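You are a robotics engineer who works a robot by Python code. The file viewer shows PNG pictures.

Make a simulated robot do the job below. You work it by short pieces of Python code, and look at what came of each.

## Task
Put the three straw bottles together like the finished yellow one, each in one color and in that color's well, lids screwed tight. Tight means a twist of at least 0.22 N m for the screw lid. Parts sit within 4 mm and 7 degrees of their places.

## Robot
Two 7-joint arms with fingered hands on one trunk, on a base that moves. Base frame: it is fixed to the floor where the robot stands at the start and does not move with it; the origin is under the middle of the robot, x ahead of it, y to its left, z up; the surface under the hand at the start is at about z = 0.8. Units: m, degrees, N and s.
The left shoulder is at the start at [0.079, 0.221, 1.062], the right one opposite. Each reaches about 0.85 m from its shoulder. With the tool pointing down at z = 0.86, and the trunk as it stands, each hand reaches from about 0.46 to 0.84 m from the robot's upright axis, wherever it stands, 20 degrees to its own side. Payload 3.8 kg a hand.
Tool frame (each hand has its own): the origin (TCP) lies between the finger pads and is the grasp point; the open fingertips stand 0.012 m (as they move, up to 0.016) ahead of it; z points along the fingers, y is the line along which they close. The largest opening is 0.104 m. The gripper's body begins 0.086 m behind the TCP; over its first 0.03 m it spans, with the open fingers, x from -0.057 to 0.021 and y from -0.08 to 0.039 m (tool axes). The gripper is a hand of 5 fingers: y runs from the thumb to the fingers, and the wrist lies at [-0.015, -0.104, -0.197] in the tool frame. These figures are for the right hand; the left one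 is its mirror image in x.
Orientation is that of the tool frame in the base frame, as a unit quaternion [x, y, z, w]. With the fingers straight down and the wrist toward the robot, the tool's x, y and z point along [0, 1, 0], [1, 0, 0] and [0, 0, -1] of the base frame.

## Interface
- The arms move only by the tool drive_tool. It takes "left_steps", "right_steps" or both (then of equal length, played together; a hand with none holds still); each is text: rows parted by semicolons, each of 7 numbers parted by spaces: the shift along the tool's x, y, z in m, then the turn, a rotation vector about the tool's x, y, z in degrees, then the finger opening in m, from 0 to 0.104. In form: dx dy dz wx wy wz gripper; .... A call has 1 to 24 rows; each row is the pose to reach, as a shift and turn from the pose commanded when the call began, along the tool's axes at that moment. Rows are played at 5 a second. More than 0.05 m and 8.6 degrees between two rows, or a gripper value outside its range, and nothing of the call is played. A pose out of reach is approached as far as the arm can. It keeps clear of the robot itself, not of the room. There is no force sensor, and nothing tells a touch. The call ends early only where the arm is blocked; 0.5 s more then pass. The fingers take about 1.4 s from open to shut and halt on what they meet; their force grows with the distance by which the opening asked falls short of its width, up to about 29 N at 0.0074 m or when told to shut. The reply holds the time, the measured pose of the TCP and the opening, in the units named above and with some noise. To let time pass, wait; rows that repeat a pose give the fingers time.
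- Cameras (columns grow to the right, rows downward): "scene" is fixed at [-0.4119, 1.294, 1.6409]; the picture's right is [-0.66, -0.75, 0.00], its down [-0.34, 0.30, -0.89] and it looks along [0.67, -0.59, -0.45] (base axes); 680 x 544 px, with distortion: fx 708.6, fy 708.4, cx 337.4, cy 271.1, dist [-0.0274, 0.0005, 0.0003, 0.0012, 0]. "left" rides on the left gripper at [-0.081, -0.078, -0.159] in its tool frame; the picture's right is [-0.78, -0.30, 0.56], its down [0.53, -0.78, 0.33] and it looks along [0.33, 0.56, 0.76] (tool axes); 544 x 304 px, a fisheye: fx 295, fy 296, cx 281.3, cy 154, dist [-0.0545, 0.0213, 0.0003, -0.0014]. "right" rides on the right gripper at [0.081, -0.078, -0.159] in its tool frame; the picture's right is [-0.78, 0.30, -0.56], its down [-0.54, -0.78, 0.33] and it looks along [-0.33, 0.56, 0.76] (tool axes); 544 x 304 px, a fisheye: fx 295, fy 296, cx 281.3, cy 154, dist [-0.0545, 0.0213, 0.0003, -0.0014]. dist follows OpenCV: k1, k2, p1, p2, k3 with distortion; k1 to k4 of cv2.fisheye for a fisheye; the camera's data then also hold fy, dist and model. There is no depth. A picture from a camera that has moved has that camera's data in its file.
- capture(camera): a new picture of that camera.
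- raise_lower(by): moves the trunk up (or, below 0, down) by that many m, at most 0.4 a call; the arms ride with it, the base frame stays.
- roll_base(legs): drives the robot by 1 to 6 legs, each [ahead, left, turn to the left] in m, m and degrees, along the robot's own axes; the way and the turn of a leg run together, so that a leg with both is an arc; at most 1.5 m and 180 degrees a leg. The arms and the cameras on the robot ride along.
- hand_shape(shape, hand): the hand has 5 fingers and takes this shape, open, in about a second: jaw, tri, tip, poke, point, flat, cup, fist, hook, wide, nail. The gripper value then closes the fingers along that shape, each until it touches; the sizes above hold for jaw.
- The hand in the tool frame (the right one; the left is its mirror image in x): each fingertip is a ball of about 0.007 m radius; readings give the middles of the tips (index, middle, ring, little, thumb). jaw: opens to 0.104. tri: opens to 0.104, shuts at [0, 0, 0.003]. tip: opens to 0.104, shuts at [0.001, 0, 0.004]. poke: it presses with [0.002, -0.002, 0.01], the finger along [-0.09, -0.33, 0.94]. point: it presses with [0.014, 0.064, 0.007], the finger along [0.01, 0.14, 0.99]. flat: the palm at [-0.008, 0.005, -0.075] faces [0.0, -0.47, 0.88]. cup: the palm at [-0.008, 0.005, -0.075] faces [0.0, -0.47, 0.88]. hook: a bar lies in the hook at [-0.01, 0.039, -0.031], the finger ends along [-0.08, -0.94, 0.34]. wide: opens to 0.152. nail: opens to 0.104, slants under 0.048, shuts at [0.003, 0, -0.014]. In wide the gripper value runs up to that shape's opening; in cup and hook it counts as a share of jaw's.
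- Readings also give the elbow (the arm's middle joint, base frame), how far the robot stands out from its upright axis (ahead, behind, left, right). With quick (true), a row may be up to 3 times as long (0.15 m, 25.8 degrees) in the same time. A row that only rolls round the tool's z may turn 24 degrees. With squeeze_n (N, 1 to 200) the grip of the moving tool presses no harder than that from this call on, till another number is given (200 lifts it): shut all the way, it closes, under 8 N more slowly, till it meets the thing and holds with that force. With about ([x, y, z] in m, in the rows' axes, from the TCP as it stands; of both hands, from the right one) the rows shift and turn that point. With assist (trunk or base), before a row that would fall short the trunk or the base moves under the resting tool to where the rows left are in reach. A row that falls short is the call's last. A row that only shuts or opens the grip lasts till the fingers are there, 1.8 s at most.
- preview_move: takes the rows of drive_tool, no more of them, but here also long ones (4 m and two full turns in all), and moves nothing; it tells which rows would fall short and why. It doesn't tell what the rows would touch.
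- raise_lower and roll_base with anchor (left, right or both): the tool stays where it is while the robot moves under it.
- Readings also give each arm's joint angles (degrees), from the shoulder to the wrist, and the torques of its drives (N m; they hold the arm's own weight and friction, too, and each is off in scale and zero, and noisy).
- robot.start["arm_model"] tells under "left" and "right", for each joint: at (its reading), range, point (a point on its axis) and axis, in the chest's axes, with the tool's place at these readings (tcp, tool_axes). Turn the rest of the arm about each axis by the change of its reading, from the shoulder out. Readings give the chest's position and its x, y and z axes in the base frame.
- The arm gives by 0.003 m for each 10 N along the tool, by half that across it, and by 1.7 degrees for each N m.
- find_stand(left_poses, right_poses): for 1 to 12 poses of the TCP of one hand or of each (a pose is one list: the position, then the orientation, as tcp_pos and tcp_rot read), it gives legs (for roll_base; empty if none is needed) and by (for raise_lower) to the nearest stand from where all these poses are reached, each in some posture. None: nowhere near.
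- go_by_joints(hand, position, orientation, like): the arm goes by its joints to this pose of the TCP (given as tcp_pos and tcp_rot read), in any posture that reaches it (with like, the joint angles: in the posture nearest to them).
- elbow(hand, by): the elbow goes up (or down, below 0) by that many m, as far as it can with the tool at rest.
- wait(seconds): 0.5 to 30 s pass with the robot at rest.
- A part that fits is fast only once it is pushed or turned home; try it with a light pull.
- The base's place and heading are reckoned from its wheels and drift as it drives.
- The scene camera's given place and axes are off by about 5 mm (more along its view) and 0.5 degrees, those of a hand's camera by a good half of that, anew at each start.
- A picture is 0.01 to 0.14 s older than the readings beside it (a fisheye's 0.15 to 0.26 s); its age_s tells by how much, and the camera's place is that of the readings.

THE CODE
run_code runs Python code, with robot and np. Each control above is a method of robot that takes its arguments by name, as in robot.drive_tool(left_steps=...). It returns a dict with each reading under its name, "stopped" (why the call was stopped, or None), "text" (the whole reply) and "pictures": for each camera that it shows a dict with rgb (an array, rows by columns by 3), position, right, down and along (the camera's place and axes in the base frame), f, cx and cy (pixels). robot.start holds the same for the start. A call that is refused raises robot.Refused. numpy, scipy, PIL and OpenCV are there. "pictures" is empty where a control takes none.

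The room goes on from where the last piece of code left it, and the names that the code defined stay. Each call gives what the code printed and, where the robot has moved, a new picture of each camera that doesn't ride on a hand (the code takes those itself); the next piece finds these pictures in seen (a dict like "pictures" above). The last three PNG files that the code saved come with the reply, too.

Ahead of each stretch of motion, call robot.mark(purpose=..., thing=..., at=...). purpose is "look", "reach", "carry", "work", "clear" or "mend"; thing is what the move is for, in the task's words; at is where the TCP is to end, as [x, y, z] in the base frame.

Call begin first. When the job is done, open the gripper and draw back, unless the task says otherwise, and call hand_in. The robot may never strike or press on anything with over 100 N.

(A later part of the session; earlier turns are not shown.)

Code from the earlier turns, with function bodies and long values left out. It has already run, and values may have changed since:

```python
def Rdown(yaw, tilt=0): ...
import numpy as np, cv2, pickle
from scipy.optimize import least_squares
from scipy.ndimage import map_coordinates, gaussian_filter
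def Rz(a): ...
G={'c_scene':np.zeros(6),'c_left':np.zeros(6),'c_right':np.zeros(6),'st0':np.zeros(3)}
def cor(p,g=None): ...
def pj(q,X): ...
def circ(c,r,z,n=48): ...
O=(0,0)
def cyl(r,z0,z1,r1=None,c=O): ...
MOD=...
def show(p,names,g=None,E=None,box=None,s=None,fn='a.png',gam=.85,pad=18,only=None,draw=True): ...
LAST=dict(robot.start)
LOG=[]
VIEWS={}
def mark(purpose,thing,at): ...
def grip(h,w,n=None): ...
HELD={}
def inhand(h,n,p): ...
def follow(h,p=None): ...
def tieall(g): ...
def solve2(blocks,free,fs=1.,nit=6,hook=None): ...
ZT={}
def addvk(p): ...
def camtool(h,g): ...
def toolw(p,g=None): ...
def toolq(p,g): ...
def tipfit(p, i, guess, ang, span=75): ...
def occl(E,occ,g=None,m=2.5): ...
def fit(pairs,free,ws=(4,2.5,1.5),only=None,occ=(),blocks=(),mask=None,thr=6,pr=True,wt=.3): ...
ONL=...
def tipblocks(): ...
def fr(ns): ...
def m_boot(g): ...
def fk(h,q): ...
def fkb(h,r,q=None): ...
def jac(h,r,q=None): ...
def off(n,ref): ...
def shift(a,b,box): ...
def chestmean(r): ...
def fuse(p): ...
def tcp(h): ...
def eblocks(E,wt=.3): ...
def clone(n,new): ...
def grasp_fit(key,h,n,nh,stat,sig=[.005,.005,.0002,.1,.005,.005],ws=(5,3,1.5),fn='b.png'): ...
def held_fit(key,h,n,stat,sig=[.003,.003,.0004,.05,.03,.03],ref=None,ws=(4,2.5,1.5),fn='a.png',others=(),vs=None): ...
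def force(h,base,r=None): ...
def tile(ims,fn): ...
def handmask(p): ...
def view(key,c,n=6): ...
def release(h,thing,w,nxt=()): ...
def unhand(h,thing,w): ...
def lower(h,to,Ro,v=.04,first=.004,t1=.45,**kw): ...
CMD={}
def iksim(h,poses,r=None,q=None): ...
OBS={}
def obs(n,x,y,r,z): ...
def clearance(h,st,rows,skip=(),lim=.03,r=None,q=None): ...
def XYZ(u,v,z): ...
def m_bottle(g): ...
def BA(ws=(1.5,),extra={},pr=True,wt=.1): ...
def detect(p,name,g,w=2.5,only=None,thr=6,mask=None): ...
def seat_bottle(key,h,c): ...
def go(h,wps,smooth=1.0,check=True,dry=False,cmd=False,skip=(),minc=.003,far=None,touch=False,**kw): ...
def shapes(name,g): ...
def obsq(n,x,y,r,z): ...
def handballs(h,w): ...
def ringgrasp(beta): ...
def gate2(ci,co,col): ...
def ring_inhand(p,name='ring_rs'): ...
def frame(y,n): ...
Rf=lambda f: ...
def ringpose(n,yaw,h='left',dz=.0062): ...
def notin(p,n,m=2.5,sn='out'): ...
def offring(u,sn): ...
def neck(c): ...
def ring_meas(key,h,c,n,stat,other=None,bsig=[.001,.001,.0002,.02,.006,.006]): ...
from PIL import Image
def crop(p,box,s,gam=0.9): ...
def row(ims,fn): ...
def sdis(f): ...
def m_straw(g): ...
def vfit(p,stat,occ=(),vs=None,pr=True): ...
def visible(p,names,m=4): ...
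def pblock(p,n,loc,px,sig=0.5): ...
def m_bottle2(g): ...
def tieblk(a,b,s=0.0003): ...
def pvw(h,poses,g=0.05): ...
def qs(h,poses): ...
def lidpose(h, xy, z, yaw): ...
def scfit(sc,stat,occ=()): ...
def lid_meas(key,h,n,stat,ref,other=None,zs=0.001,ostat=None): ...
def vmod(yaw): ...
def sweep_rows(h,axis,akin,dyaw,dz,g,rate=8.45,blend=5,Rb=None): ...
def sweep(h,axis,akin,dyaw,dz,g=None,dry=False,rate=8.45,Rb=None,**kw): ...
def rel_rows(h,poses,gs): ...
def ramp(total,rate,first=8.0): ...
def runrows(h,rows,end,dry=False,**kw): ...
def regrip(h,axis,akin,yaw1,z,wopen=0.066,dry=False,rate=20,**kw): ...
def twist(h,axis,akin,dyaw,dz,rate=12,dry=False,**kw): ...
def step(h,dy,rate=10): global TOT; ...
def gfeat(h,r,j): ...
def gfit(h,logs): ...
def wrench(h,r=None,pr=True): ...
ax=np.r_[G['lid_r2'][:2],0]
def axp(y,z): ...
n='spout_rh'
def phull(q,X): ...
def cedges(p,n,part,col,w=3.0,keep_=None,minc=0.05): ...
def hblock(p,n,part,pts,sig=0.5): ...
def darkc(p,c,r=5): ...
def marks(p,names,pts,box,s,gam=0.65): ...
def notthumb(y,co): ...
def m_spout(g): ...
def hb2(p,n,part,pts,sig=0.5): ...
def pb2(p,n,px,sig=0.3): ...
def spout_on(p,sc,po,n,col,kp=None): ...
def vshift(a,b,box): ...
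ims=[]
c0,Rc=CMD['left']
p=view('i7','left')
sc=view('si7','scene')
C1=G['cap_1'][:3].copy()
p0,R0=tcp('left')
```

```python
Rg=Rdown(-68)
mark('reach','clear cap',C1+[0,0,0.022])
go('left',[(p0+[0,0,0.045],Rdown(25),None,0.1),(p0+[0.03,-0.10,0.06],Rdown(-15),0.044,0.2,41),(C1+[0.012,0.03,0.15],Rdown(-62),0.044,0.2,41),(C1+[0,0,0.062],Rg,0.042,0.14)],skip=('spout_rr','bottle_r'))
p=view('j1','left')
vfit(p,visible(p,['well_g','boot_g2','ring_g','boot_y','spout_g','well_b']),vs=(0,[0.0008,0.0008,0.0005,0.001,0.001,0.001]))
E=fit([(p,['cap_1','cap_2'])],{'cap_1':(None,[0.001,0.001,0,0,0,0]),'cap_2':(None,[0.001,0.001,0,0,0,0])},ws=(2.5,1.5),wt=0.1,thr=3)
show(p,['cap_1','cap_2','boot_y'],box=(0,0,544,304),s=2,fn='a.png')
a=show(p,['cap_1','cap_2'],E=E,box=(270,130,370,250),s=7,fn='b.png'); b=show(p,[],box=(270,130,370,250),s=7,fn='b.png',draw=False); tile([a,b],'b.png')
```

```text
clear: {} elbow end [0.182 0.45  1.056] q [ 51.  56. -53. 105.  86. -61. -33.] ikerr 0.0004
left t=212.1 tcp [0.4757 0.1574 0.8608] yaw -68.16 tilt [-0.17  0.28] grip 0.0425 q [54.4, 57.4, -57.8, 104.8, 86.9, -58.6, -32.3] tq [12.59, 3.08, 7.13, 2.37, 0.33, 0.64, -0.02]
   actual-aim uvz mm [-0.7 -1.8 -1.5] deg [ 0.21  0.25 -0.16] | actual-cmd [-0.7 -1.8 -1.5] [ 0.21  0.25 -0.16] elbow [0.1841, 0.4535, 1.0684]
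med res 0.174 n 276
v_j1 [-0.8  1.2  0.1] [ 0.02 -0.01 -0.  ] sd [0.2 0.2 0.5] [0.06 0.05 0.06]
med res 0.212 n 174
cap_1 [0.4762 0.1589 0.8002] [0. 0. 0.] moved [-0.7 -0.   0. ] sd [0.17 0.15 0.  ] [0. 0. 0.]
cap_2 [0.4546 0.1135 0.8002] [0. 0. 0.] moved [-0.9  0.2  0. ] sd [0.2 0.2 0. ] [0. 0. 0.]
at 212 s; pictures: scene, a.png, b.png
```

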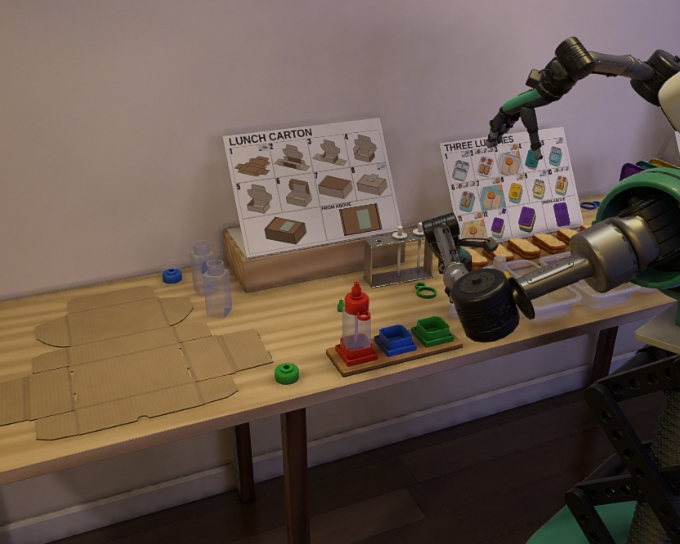

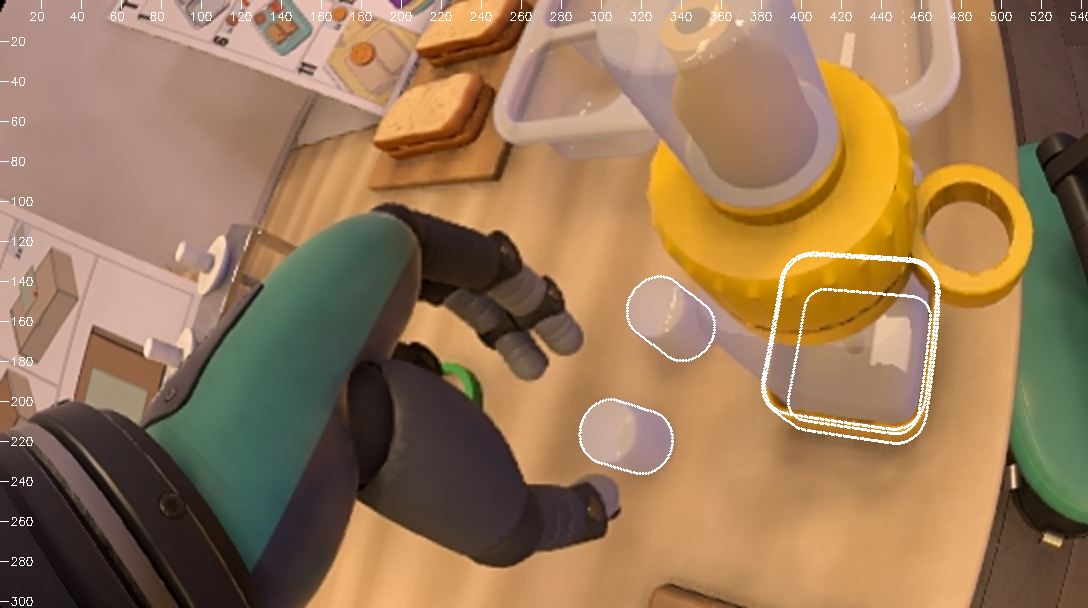

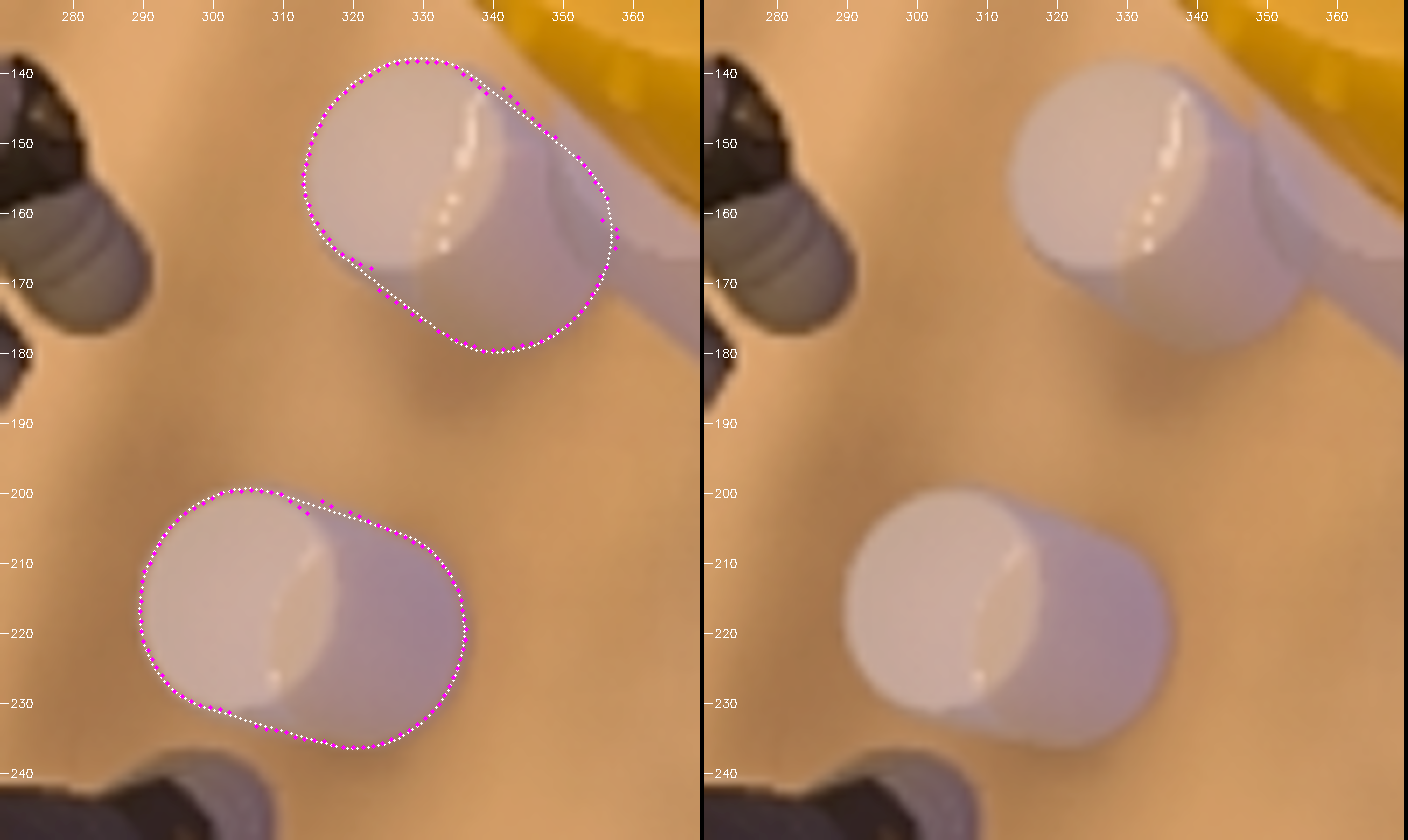

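```python
def m_cap(g):
    r,h,r1,dh=g['d_cap']
    return [('out',[np.vstack([cyl(r,0,h-dh),circ(O,r1,h)])],0),('top',[circ(O,r1,h)],0)]
MOD['cap']=m_cap; G['d_cap']=np.array([0.0133,0.0304,0.0118,0.003]); ONL['cap']=['out','top']
E=fit([(p,['cap_1','cap_2']),(VIEWS['h6'],['cap_1','cap_2']),(VIEWS['h12'],['cap_1','cap_2'])],{'cap_1':(None,[0.001,0.001,0,0,0,0]),'cap_2':(None,[0.001,0.001,0,0,0,0]),'d_cap':(None,[0.0005,0.001,0.0007,0.001])},ws=(1.5,1.2),wt=0.1,thr=3)
C1=G['cap_1'][:3].copy(); obs('cap_2',G['cap_2'][0],G['cap_2'][1],0.0135,0.831)
go('left',[(C1+[0,0,0.022]-Rg@np.array([0.0007,0.0,0]),Rg,0.040,0.07)])
grip('left',0.0,14)
p=view('j2','left'); p.pop('hm',None)
vfit(p,visible(p,['well_g','boot_g2','cap_2','boot_y']),vs=(0,[0.0008,0.0008,0.0005,0.001,0.001,0.001]))
n='cap_rh'; clone('cap_1',n); ZT.pop(n,None)
inhand('left',n,p)
a=show(p,[n],box=(245,175,325,245),s=10,fn='b.png',gam=0.7); b=show(p,[],box=(245,175,325,245),s=10,fn='b.png',draw=False,gam=0.7); tile([a,b],'b.png')
```

```text
med res 0.216 n 453
cap_1 [0.4762 0.1589 0.8002] [0. 0. 0.] moved [-0.1  0.   0. ] sd [0.17 0.14 0.  ] [0. 0. 0.]
cap_2 [0.4545 0.1136 0.8002] [0. 0. 0.] moved [-0.   0.1  0. ] sd [0.16 0.18 0.  ] [0. 0. 0.]
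d_cap [0.0132 0.0305 0.012  0.0034] [0.0001 0.0003 0.0001 0.0008]
   clear: {'cap_2': (7, 'finger', 4)} elbow end [0.182 0.449 1.052] q [ 51.  56. -59. 102.  85. -55. -36.] ikerr 0.0002
left t=213.4 tcp [0.4775 0.1581 0.8236] yaw -68.09 tilt [ 0.16 -0.06] grip 0.0408 q [51.1, 55.8, -58.9, 101.5, 85.5, -54.7, -35.6] tq [11.93, 3.13, 6.96, 2.83, 0.37, 0.72, -0.03]
   actual-aim uvz mm [2.  0.1 1.4] deg [-0.01 -0.17 -0.09] | actual-cmd [0.3 0.1 0.6] [ 0.15  0.01 -0.19] elbow [0.1825, 0.4482, 1.0508]
left t=215.3 tcp [0.4773 0.1578 0.8238] yaw -68.10 tilt [ 0.15 -0.08] grip 0.0178 q [51.1, 55.8, -58.9, 101.6, 85.5, -54.7, -35.5] tq [12.17, 3.43, 7.11, 2.82, 0.33, 0.64, 0.01]
[[-0.0093, 0.016, 0.0033], [0.0095, 0.0142, 0.0038], [0.0251, -0.0074, -0.0607], [0.036, -0.0068, -0.0672], [-0.0015, -0.017, 0.0033]]
med res 0.179 n 452
v_j2 [-0.7  0.6 -0.6] [ 0.01 -0.03 -0.  ] sd [0.2 0.2 0.3] [0.05 0.05 0.05]
in hand cap_rh [-0.0001 -0.0006  0.023 ] yaw 68.1 axis [0.09 0.1 ]
at 215 s; pictures: scene, b.png
```

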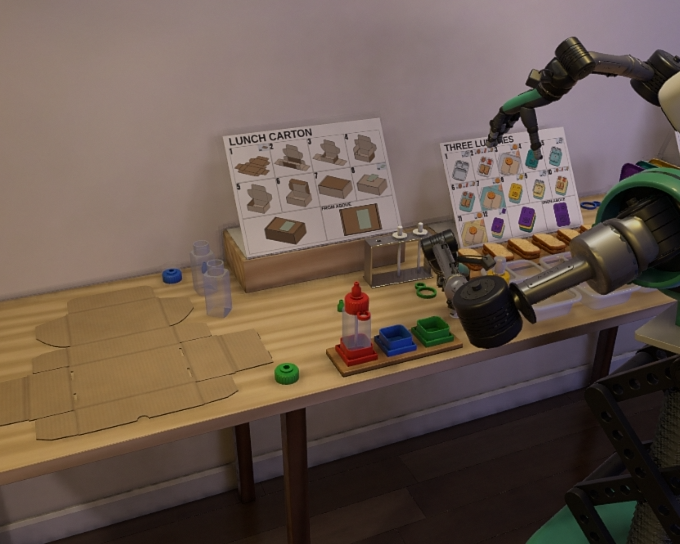

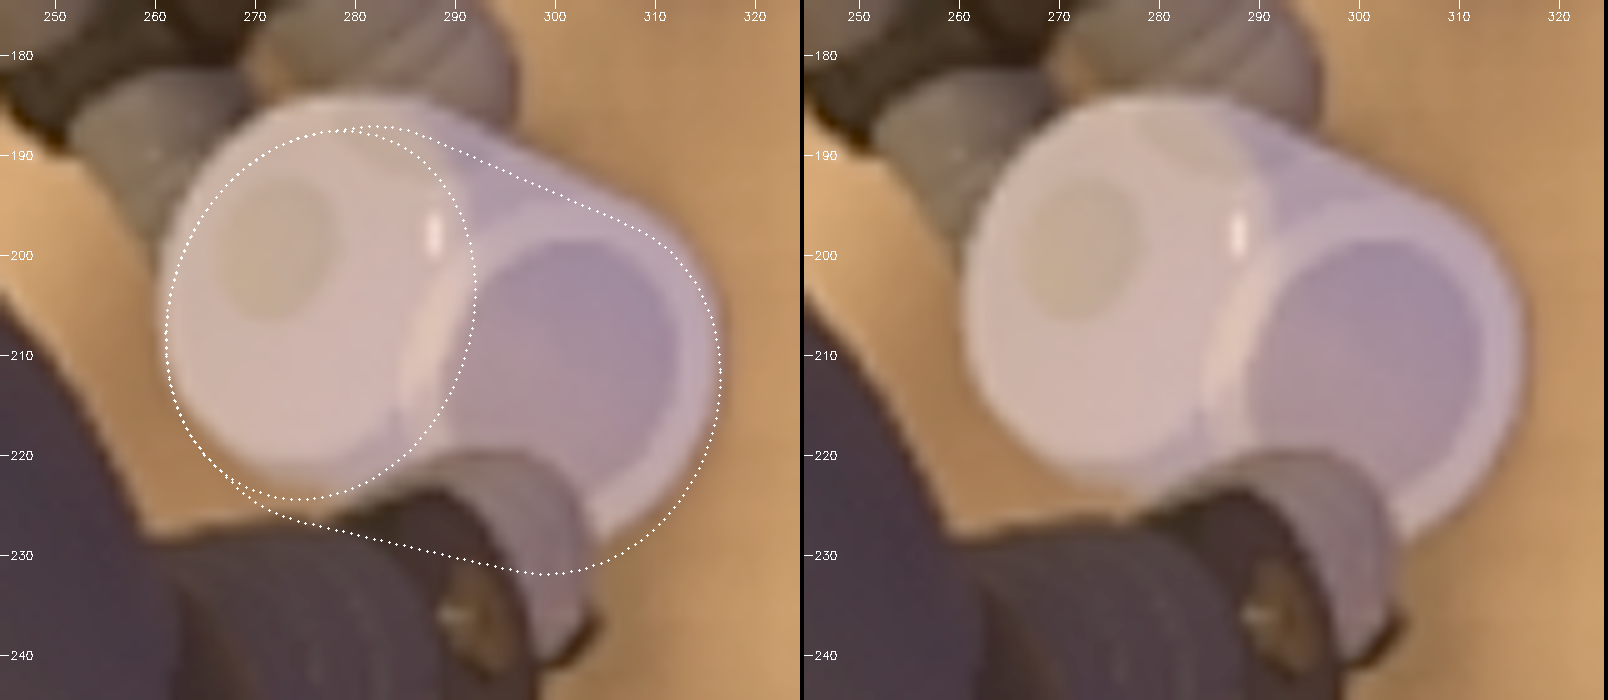

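```python
def m_cap(g):
    r,h,r1,dh,rb=g['d_cap']
    return [('out',[np.vstack([cyl(r,0,h-dh),circ(O,r1,h)])],0),('top',[circ(O,r1,h)],0),('bore',[circ(O,rb,0)],0)]
MOD['cap']=m_cap; G['d_cap']=np.r_[G['d_cap'][:4],0.0097]; ONL['cap']=['out','top']
G[n][:3]+=Rg@np.array([0,0.0017,0])
E=fit([(p,[n])],{n:(None,[0.002,0.002,0.0004,0,0.03,0.03]),'d_cap':(None,[0,0,0,0,0.001])},ws=(2,1.5,1.2),wt=0.1,thr=3,only={'cap':['out','bore']},mask=None)
inhand('left',n,p)
show(p,[n],E=E,box=(245,175,325,245),s=10,fn='b.png',gam=0.7)
sp=G['spout_r2'][:3].copy()
p0,R0=tcp('left')
t1,R1=lidpose('left',sp,0.997,-32); t2,R2=lidpose('left',sp,0.979,-30)
wps=[(p0+[0,0,0.02],None,None,0.07),(p0+[0.004,0.012,0.10],None,None,0.2),(t1+[0.0,-0.13,0.0],Rdown(-50),None,0.22),(t1+[0,-0.03,0.006],Rdown(-35),None,0.2),(t1,R1,None,0.1),(t2,R2,None,0.05)]
go('left',wps,skip=('spout_rr',),dry=True)
```

```text
med res 0.157 n 148
cap_rh [0.4763 0.1573 0.8003] [0.   1.87 0.99] moved [-0.5 -0.1  0.1] sd [0.25 0.18 0.37] [0.   0.57 0.7 ]
d_cap [0.0132 0.0305 0.012  0.0034 0.01  ] [0.     0.     0.     0.     0.0002]
in hand cap_rh [-0.0006  0.001   0.0229] yaw 68.12 axis [0.31 2.21]
   clear: {'cap_2': (10, 'finger', 0)} elbow end [0.077 0.512 1.172] q [ 65.  89. -55.  93. 108. -59. -31.] ikerr 0.0002
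16 rows: every row is in reach
at 215 s; pictures: scene, b.png
```

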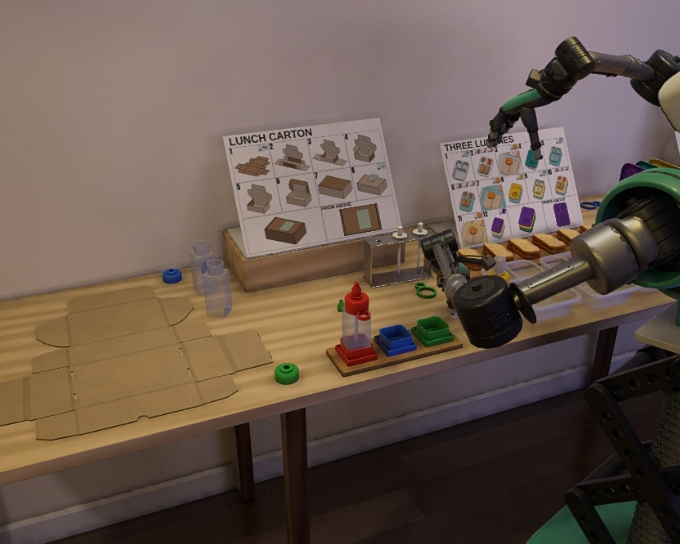

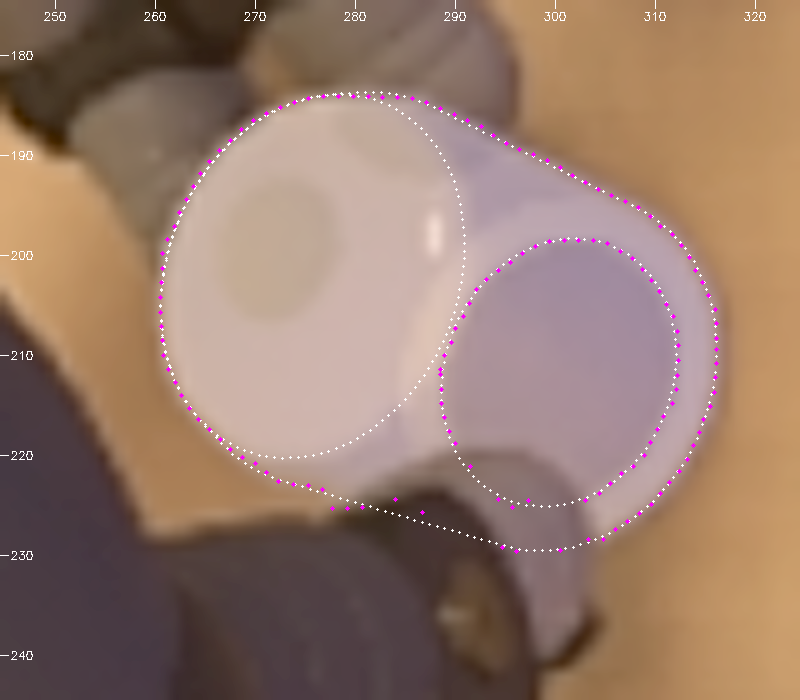

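```python
mark('carry','clear cap',np.r_[sp[:2],0.979])
go('left',wps,skip=('spout_rr',))
def cap_meas(key,h,n,stat,ref,zs=0.0005):
    p=view(key,h); sc=view('s'+key,'scene'); p.pop('hm',None)
    follow(h,p); vfit(p,stat,occ=[n],vs=(0,[0.0008,0.0008,0.0005,0.001,0.001,0.001])); follow(h,p)
    E=fit([(p,[n])],{n:(None,[0.002,0.002,zs,0,0.03,0.03])},ws=(3,2,1.2),wt=0.1,thr=3,only={'cap':['out','bore']})
    inhand(h,n,p); print('off',((G[n][:3]-G[ref][:3])*1000).round(1))
    cs=pj(cor(sc),G[n][None,:3])[0].round().astype(int)
    a=show(p,[n,ref],E=E,box=(245,170,345,255),s=7,fn='a.png',gam=0.7); b=show(p,[],box=(245,170,345,255),s=7,fn='a.png',draw=False,gam=0.7)
    c=show(sc,[n],box=(cs[0]-18,cs[1]-28,cs[0]+18,cs[1]+22),s=12,fn='a.png'); tile([a,b,c],'a.png')
    return p
SB2=['well_r','well_b','boot_b2','boot_g2','well_g','lid_r2','ring_r4','spout_g']
p=cap_meas('j3','left',n,SB2,'spout_r2')
```

```text
clear: {'cap_2': (10, 'finger', 0)} elbow end [0.077 0.512 1.172] q [ 65.  89. -55.  93. 108. -59. -31.] ikerr 0.0002
left t=218.9 tcp [0.4946 0.4524 1.0019] yaw -29.90 tilt [ 2.   -0.68] grip 0.0175 q [54.7, 88.8, -44.0, 93.1, 107.8, -59.3, -30.6] tq [8.46, 7.25, 8.08, -0.16, 0.28, 0.67, -0.03]
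   actual-aim uvz mm [-0.7 -0.8  0. ] deg [0.12 0.12 0.09] | actual-cmd [-0.7 -0.8  0. ] [0.12 0.12 0.09] elbow [0.0732, 0.5139, 1.1713]
med res 0.185 n 975
v_j3 [-0.5  0.3  0.2] [-0.02 -0.02 -0.01] sd [0.3 0.3 0.3] [0.05 0.05 0.04]
med res 0.177 n 139
cap_rh [0.495  0.4512 0.9793] [38.19 -0.9   1.17] moved [-0.5 -0.1  0.1] sd [0.32 0.18 0.45] [0.   0.6  0.88]
in hand cap_rh [-0.001   0.0006  0.0228] yaw 68.17 axis [1.75 2.64]
off [-1.8 -0.4 23.4]
at 219 s; pictures: scene, a.png
```

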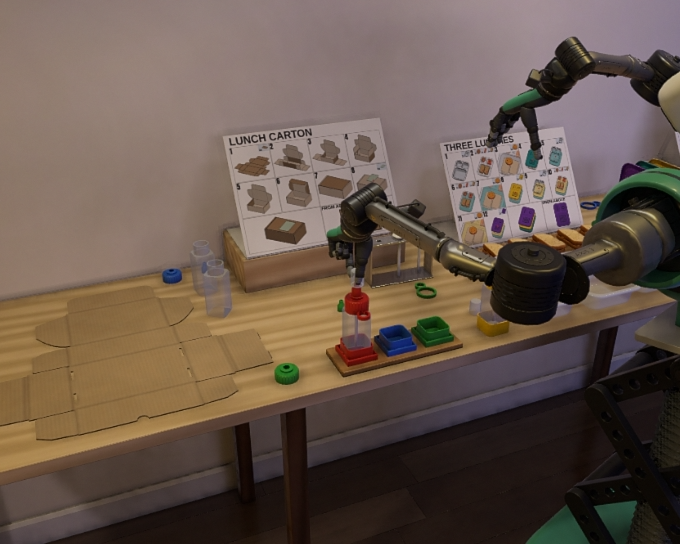

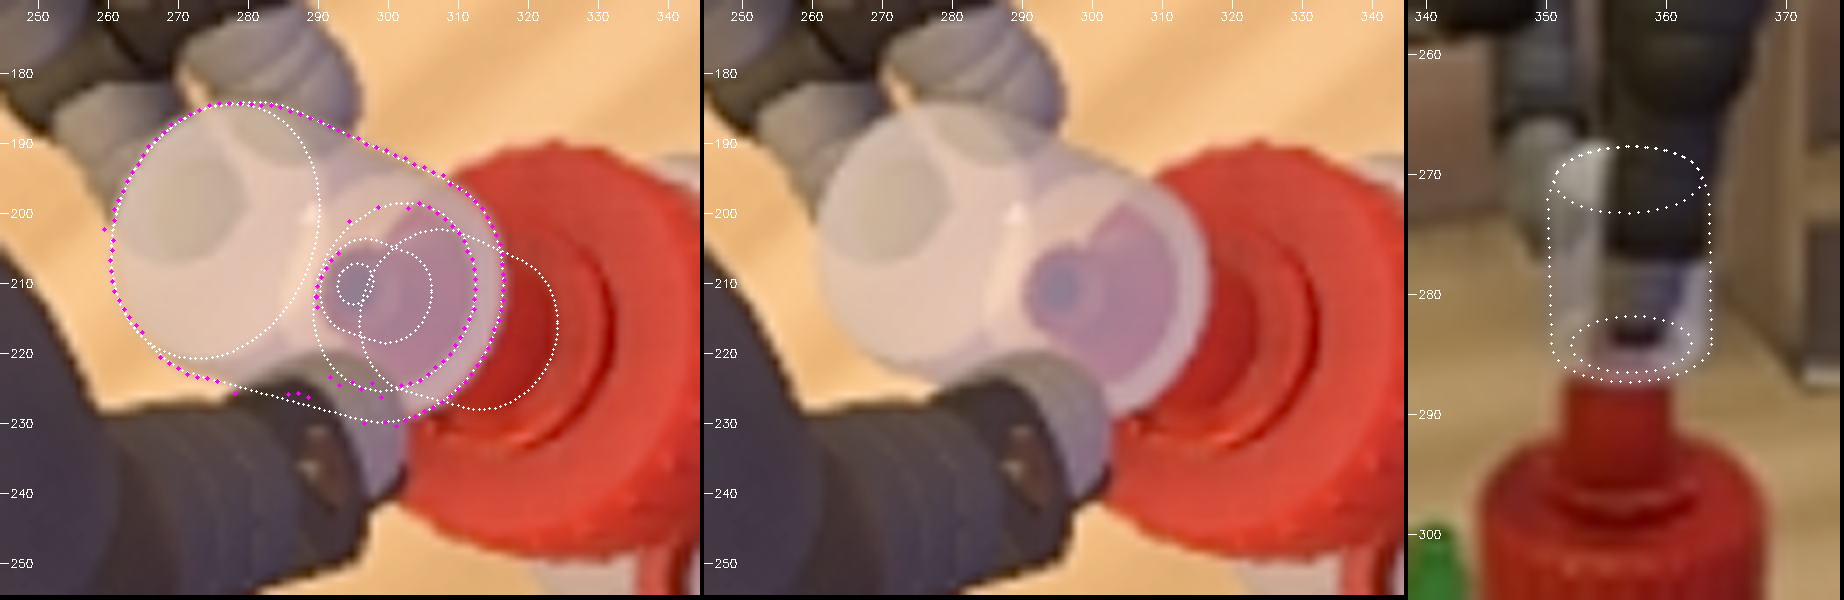

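```python
Ro=Rz(np.degrees(G[n][3]))
mark('work','clear cap',np.r_[sp[:2],0.979])
lower('left',np.r_[sp[:2],0.956-0.008],Ro,v=0.022,first=0.003,t1=0.4,skip=('spout_rr','bottle_r'),touch=True)
wrench('left'); print(LAST['left_fingertips'])
p=cap_meas('j4','left',n,SB2,'spout_r2',zs=0.002)
```

```text
clear: {} elbow end [0.073 0.513 1.171] q [ 50.  90. -45.  94. 108. -53. -33.] ikerr 0.0004
left t=221.4 tcp [0.4973 0.4535 0.9765] yaw -29.91 tilt [ 3.62 -0.17] grip 0.018 q [51.8, 89.7, -46.1, 93.9, 108.8, -53.0, -32.9] tq [3.52, 6.62, 3.58, 0.14, -0.28, -0.3, -0.08]
   actual-aim uvz mm [1.4 1.3 5.7] deg [-0.21 -0.56  0.05] | actual-cmd [0.5 0.9 5.9] [-0.15 -0.48  0.09] elbow [0.0728, 0.5133, 1.174]
F [0.7 0.2 9.6] M [-0.04 -0.02 -0.02] sdMz 0.11 d [-4.93 -1.55 -4.43  0.11 -0.55 -1.05 -0.07]
[[-0.0082, 0.0144, 0.0028], [0.0096, 0.0128, 0.003], [0.0253, -0.0032, -0.065], [0.0364, -0.0061, -0.071], [0.0017, -0.0174, 0.002]]
med res 0.167 n 1067
v_j4 [-0.6 -0.  -0.3] [-0.   -0.    0.02] sd [0.3 0.3 0.3] [0.05 0.05 0.04]
med res 0.193 n 136
cap_rh [0.497 0.452 0.956] [38.22 -0.22  0.93] moved [-1.2 -0.2  2.7] sd [0.56 0.19 0.88] [0.   0.59 1.23]
in hand cap_rh [-0.0017 -0.0001  0.02  ] yaw 68.21 axis [2.3  3.96]
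off [0.2 0.4 0.1]
at 223 s; pictures: scene, a.png
```

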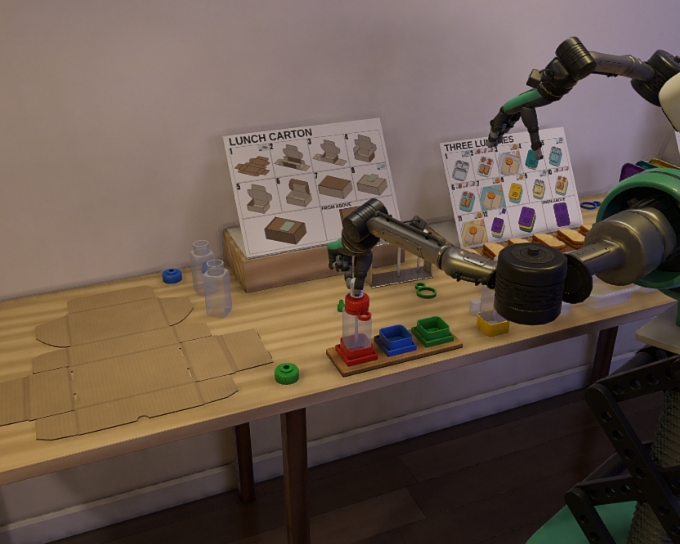

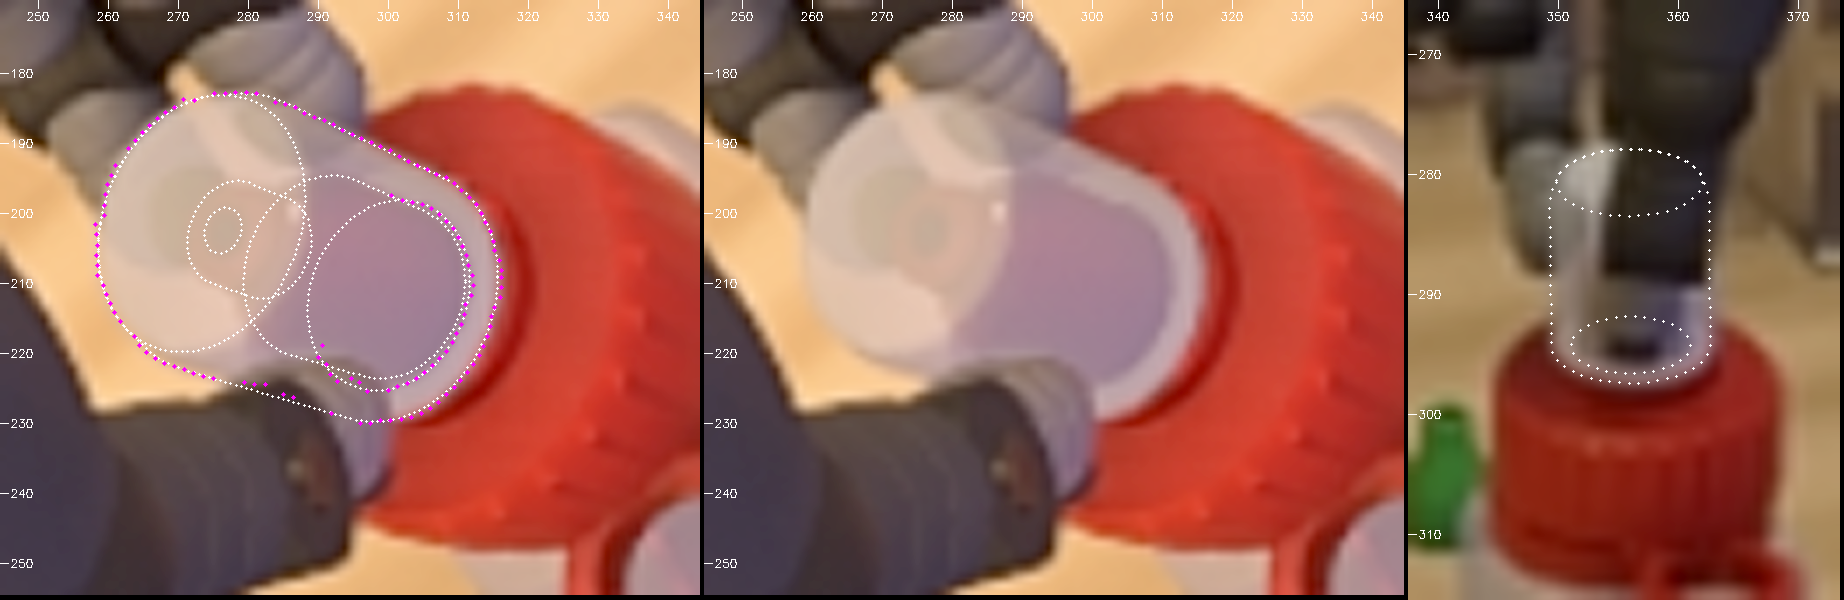

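```python
c0,Rc=CMD['left']
go('left',[(c0+[0,0,-0.0055],Rc,None,0.015)],cmd=True,skip=('spout_rr','bottle_r'),touch=True,squeeze_n=22)
wrench('left'); print(LAST['left_fingertips'])
p=view('j5','left'); sc=view('sj5','scene')
tile([show(VIEWS[k],[],box=(275,175,345,245),s=8,fn='a.png',draw=False,gam=0.7) for k in ['j3','j4','j5']],'a.png')
for k in ['j4','j5']:
    im=VIEWS[k]['rgb'].astype(float); print(k,[tuple(im[209:214,x].mean(0).round().astype(int).tolist()) for x in range(310,325)])
```

```text
clear: {} elbow end [0.073 0.512 1.172] q [ 51.  90. -46.  94. 108. -52. -33.] ikerr 0.0002
left t=224.3 tcp [0.4968 0.4535 0.9735] yaw -29.91 tilt [ 3.83 -0.16] grip 0.0162 q [51.4, 89.9, -46.3, 93.9, 109.1, -52.3, -33.3] tq [1.75, 5.39, 2.01, 0.47, -0.27, -0.75, -0.06]
   actual-aim uvz mm [0.9 1.2 8.2] deg [-0.14 -0.75  0.07] | actual-cmd [-0.   0.8  8.4] [-0.07 -0.67  0.1 ] elbow [0.0728, 0.5133, 1.174]
F [ 0.5  1.1 12.9] M [ 0.   -0.14  0.03] sdMz 0.11 d [-6.67 -2.85 -6.    0.46 -0.54 -1.5  -0.05]
[[-0.0079, 0.0163, 0.0041], [0.0103, 0.0103, 0.0031], [0.0253, -0.0032, -0.065], [0.0364, -0.0061, -0.071], [0.0009, -0.0151, 0.0024]]
j4 [(129, 94, 114), (140, 106, 121), (157, 124, 134), (171, 139, 145), (175, 139, 144), (168, 116, 120), (159, 79, 78), (149, 40, 34), (148, 27, 19), (133, 13, 8), (131, 12, 6), (146, 22, 14), (169, 38, 27), (173, 38, 26), (175, 38, 25)]
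j5 [(128, 95, 113), (147, 115, 129), (165, 134, 141), (172, 138, 143), (180, 135, 139), (167, 99, 101), (157, 62, 60), (145, 34, 28), (127, 12, 7), (123, 8, 3), (139, 18, 12), (160, 32, 23), (175, 39, 28), (178, 39, 26), (180, 39, 26)]
at 225 s; pictures: scene, a.png
```

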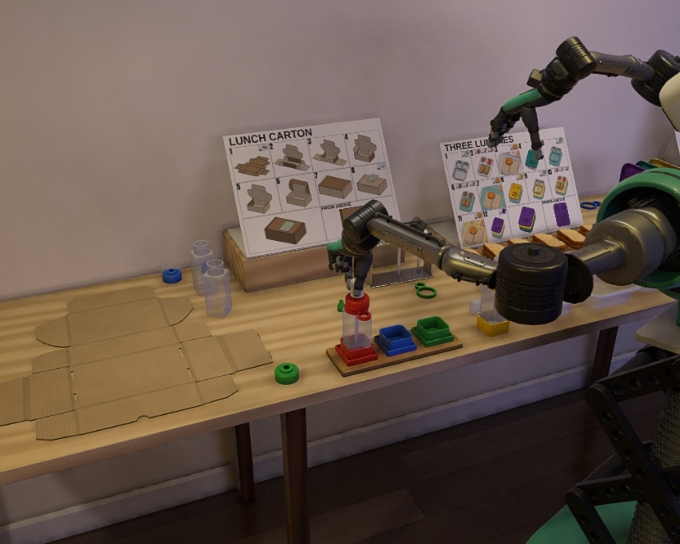

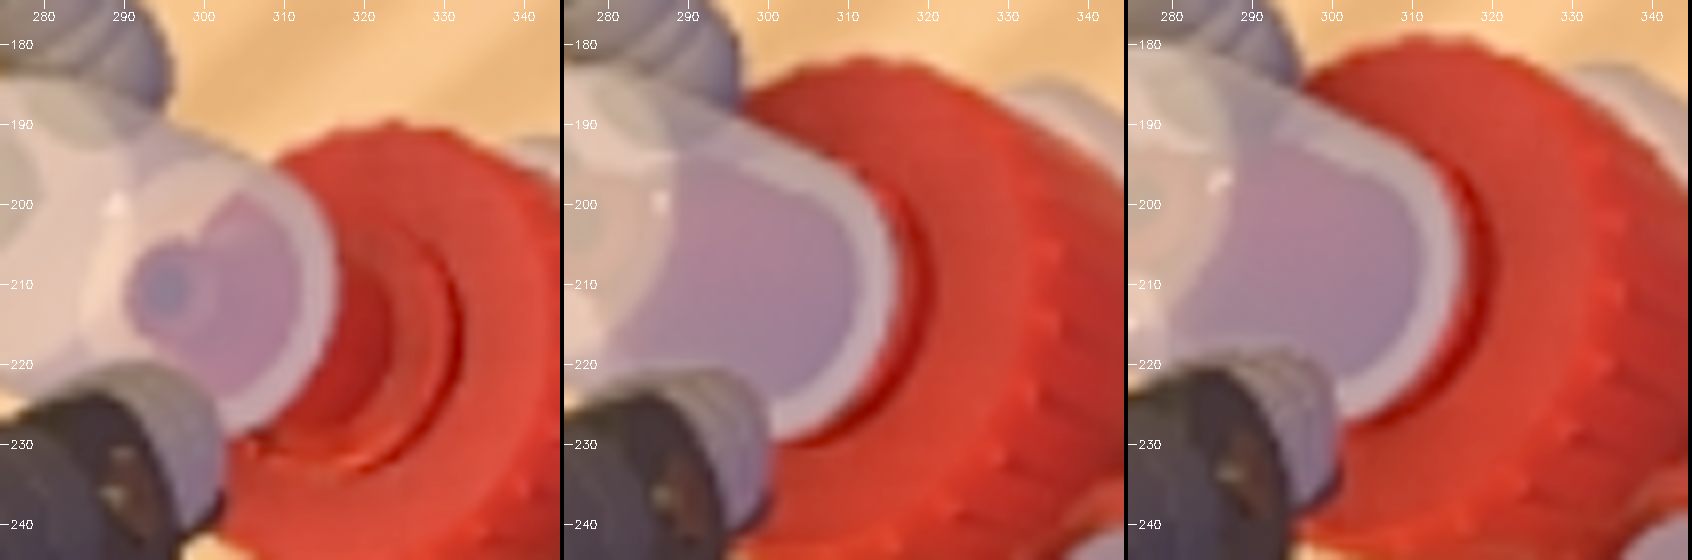

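```python
q=VIEWS['j1']
def zof(q,xy,r,px,z0):
    zs=np.linspace(z0-0.01,z0+0.01,201); best=[]
    for z in zs:
        P=pj(cor(q),circ(xy,r,z,360)); _,eq=phull(cor(q),circ(xy,r,z,90)); best.append(abs((eq[:,:2]@np.array(px,float)+eq[:,2]).max()))
    return zs[np.argmin(best)]
show(q,['cap_y','lid_y'],box=(320,30,470,170),s=7,fn='a.png',draw=False,gam=0.8)
G['tmp']=0; G.pop('tmp')
print('red: cap',zof(VIEWS['j4'],G['spout_r2'][:2],0.0132,(315.9,211),0.956),'boss foot',zof(VIEWS['j4'],G['spout_r2'][:2],0.013,(321.2,211),0.952))
```

```text
red: cap 0.9562999999999999 boss foot 0.9486
at 225 s; pictures: a.png
```

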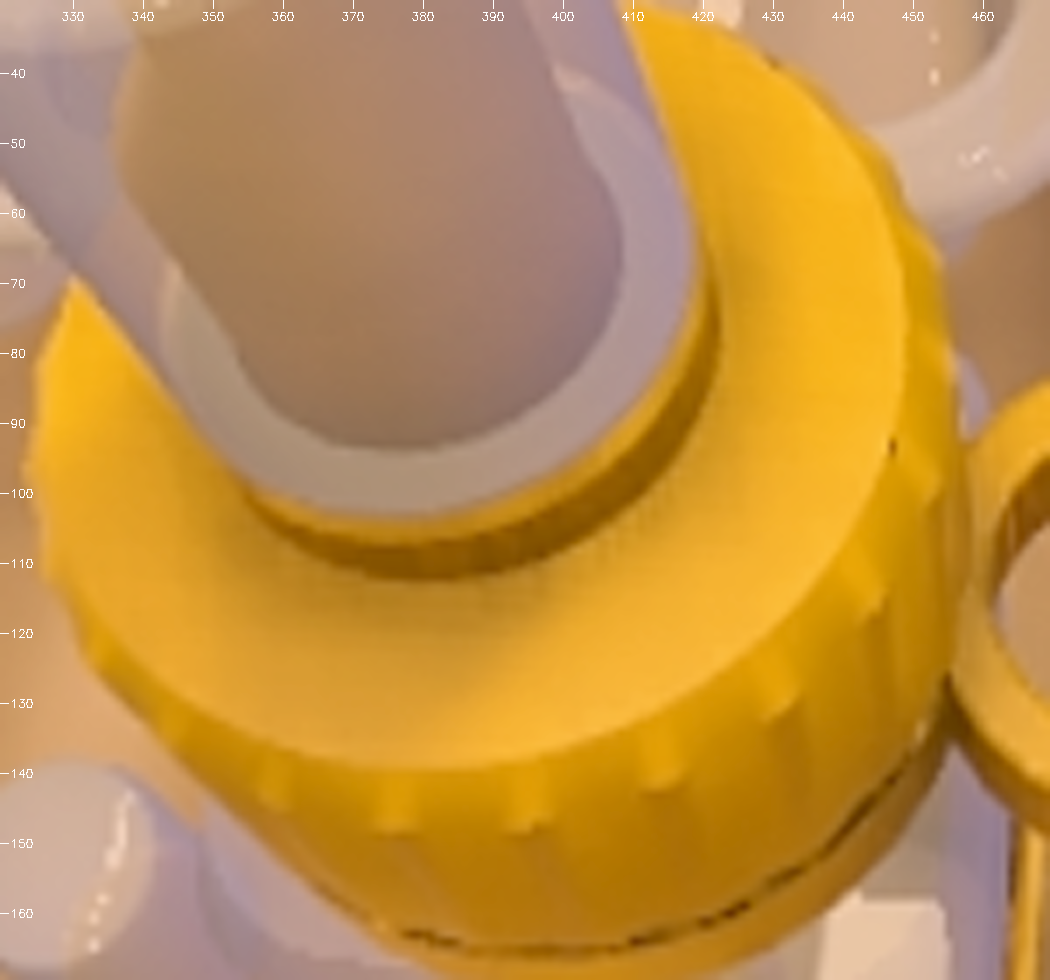

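```python
print('yellow: cap',zof(q,G['cap_y'][:2],0.0132,(385,103.4),0.945),'boss foot',zof(q,G['cap_y'][:2],0.013,(386,112.3),0.94))
c0,Rc=CMD['left']
go('left',[(c0+[0,0,0.0084+0.0015+0.0025],Rc,None,0.025)],cmd=True,skip=('spout_rr','bottle_r'),touch=True,squeeze_n=12)
wrench('left')
p=view('j6','left'); sc=view('sj6','scene')
print('loop',vshift(VIEWS['sj3'],sc,(356,314,373,324)),'boot',vshift(VIEWS['sj3'],sc,(336,333,342,343)))
tile([show(VIEWS[k],[],box=(275,175,405,275),s=6,fn='a.png',draw=False,gam=0.7) for k in ['j5','j6']],'a.png')
```

```text
yellow: cap 0.9435 boss foot 0.9376
   clear: {} elbow end [0.072 0.512 1.172] q [ 52.  90. -46.  94. 108. -54. -32.] ikerr 0.0005
left t=226.3 tcp [0.496  0.4527 0.9777] yaw -30.05 tilt [ 3.25 -0.11] grip 0.016 q [51.9, 89.8, -45.8, 94.1, 108.6, -53.7, -32.5] tq [9.43, 8.57, 8.4, 0.16, 0.36, 0.81, 0.02]
   actual-aim uvz mm [0.4 0.2 0. ] deg [-0.26 -0.18 -0.09] | actual-cmd [-0.5 -0.2  0.2] [-0.2  -0.1  -0.05] elbow [0.0728, 0.5133, 1.174]
F [ 0.7  0.2 -1.2] M [-0.03  0.07 -0.06] sdMz 0.11 d [1.01 0.42 0.4  0.13 0.1  0.06 0.03]
loop [ 0.93 -0.98] boot [0.02 0.05]
at 226 s; pictures: scene, a.png
```

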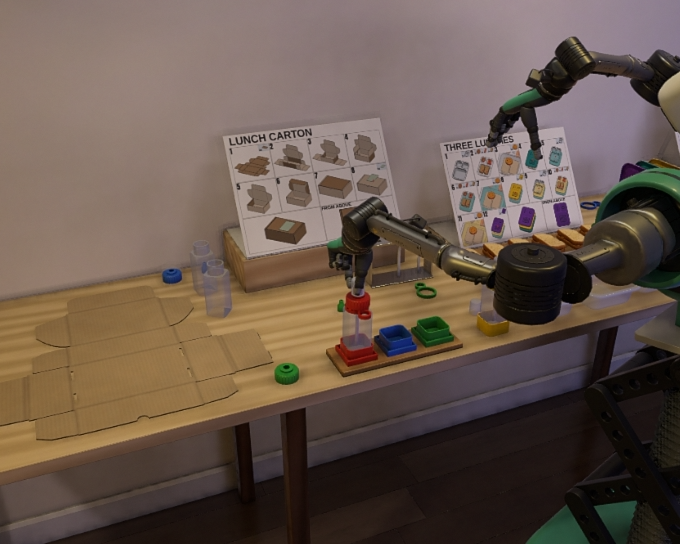

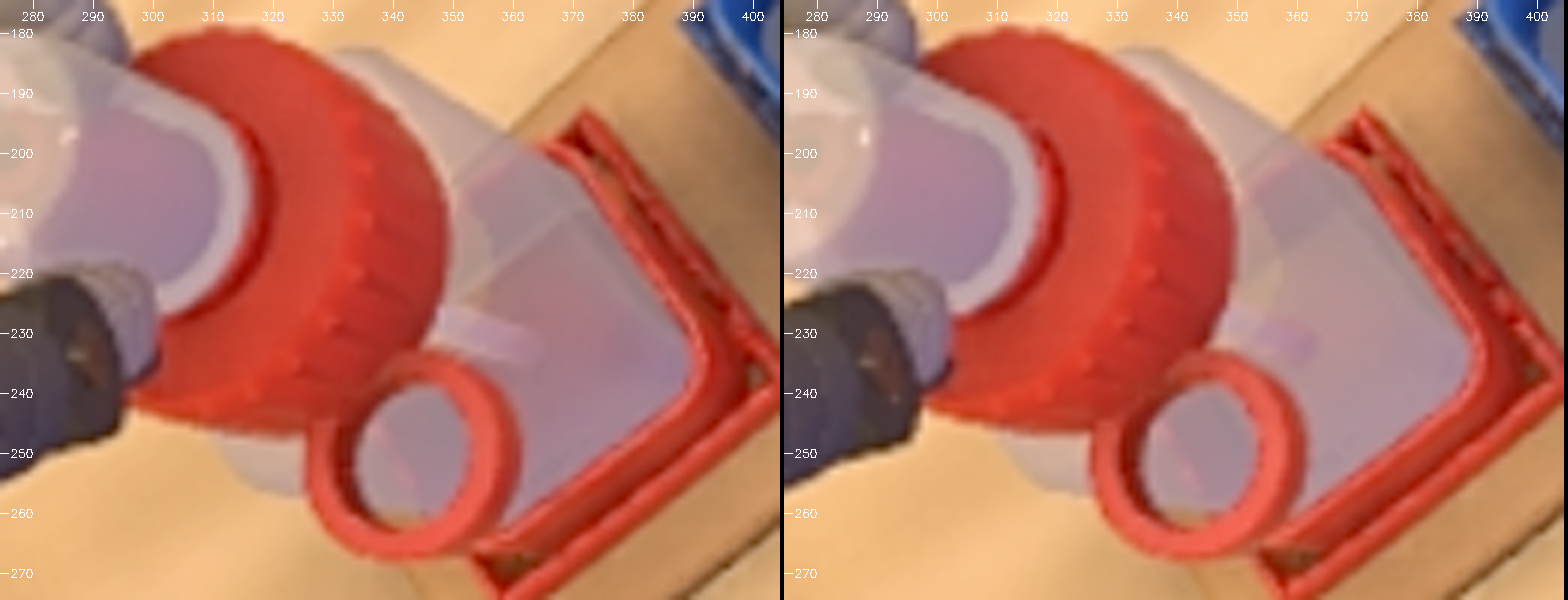

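```python
c0,Rc=CMD['left']
go('left',[(c0+[0,0,-0.0028],Rc,None,0.02)],cmd=True,skip=('spout_rr','bottle_r'),touch=True)
unhand('left','clear cap',0.05); HELD.pop('left',None)
clone(n,'cap_r2'); G['cap_r2'][:]=np.r_[G['spout_r2'][:3],0,0,0]
OBS.pop('spout_rr'); obs('cap_rr',ax[0],ax[1],0.0135,0.987)
sc=view('sj7','scene',12); p=view('j7','left')
def enh(p,box,s,lo=2,hi=99):
    a=p['rgb'][box[1]:box[3],box[0]:box[2]].astype(float); l,h=np.percentile(a,lo),np.percentile(a,hi)
    a=np.clip((a-l)/(h-l),0,1)*255
    return Image.fromarray(a.astype(np.uint8)).resize((int((box[2]-box[0])*s),int((box[3]-box[1])*s)),Image.BICUBIC)
enh(sc,(140,220,270,330),9).save('a.png')
enh(sc,(500,150,680,310),7).save('b.png')
show(p,[],box=(0,0,544,304),s=2,fn='c.png',draw=False);
```

```text
clear: {} elbow end [0.073 0.512 1.173] q [ 52.  90. -46.  94. 108. -53. -32.] ikerr 0.0005
left t=227.0 tcp [0.4973 0.4534 0.975 ] yaw -30.04 tilt [ 3.33 -0.07] grip 0.016 q [51.7, 89.7, -45.9, 93.9, 108.6, -53.3, -32.8] tq [8.67, 7.86, 8.21, -0.16, 0.39, 0.69, 0.0]
   actual-aim uvz mm [1.5 1.2 0.2] deg [-0.2  -0.25 -0.07] | actual-cmd [0.5 0.8 0.4] [-0.14 -0.18 -0.03] elbow [0.0728, 0.5133, 1.174]
at 229 s; pictures: scene, a.png, b.png, c.png
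```

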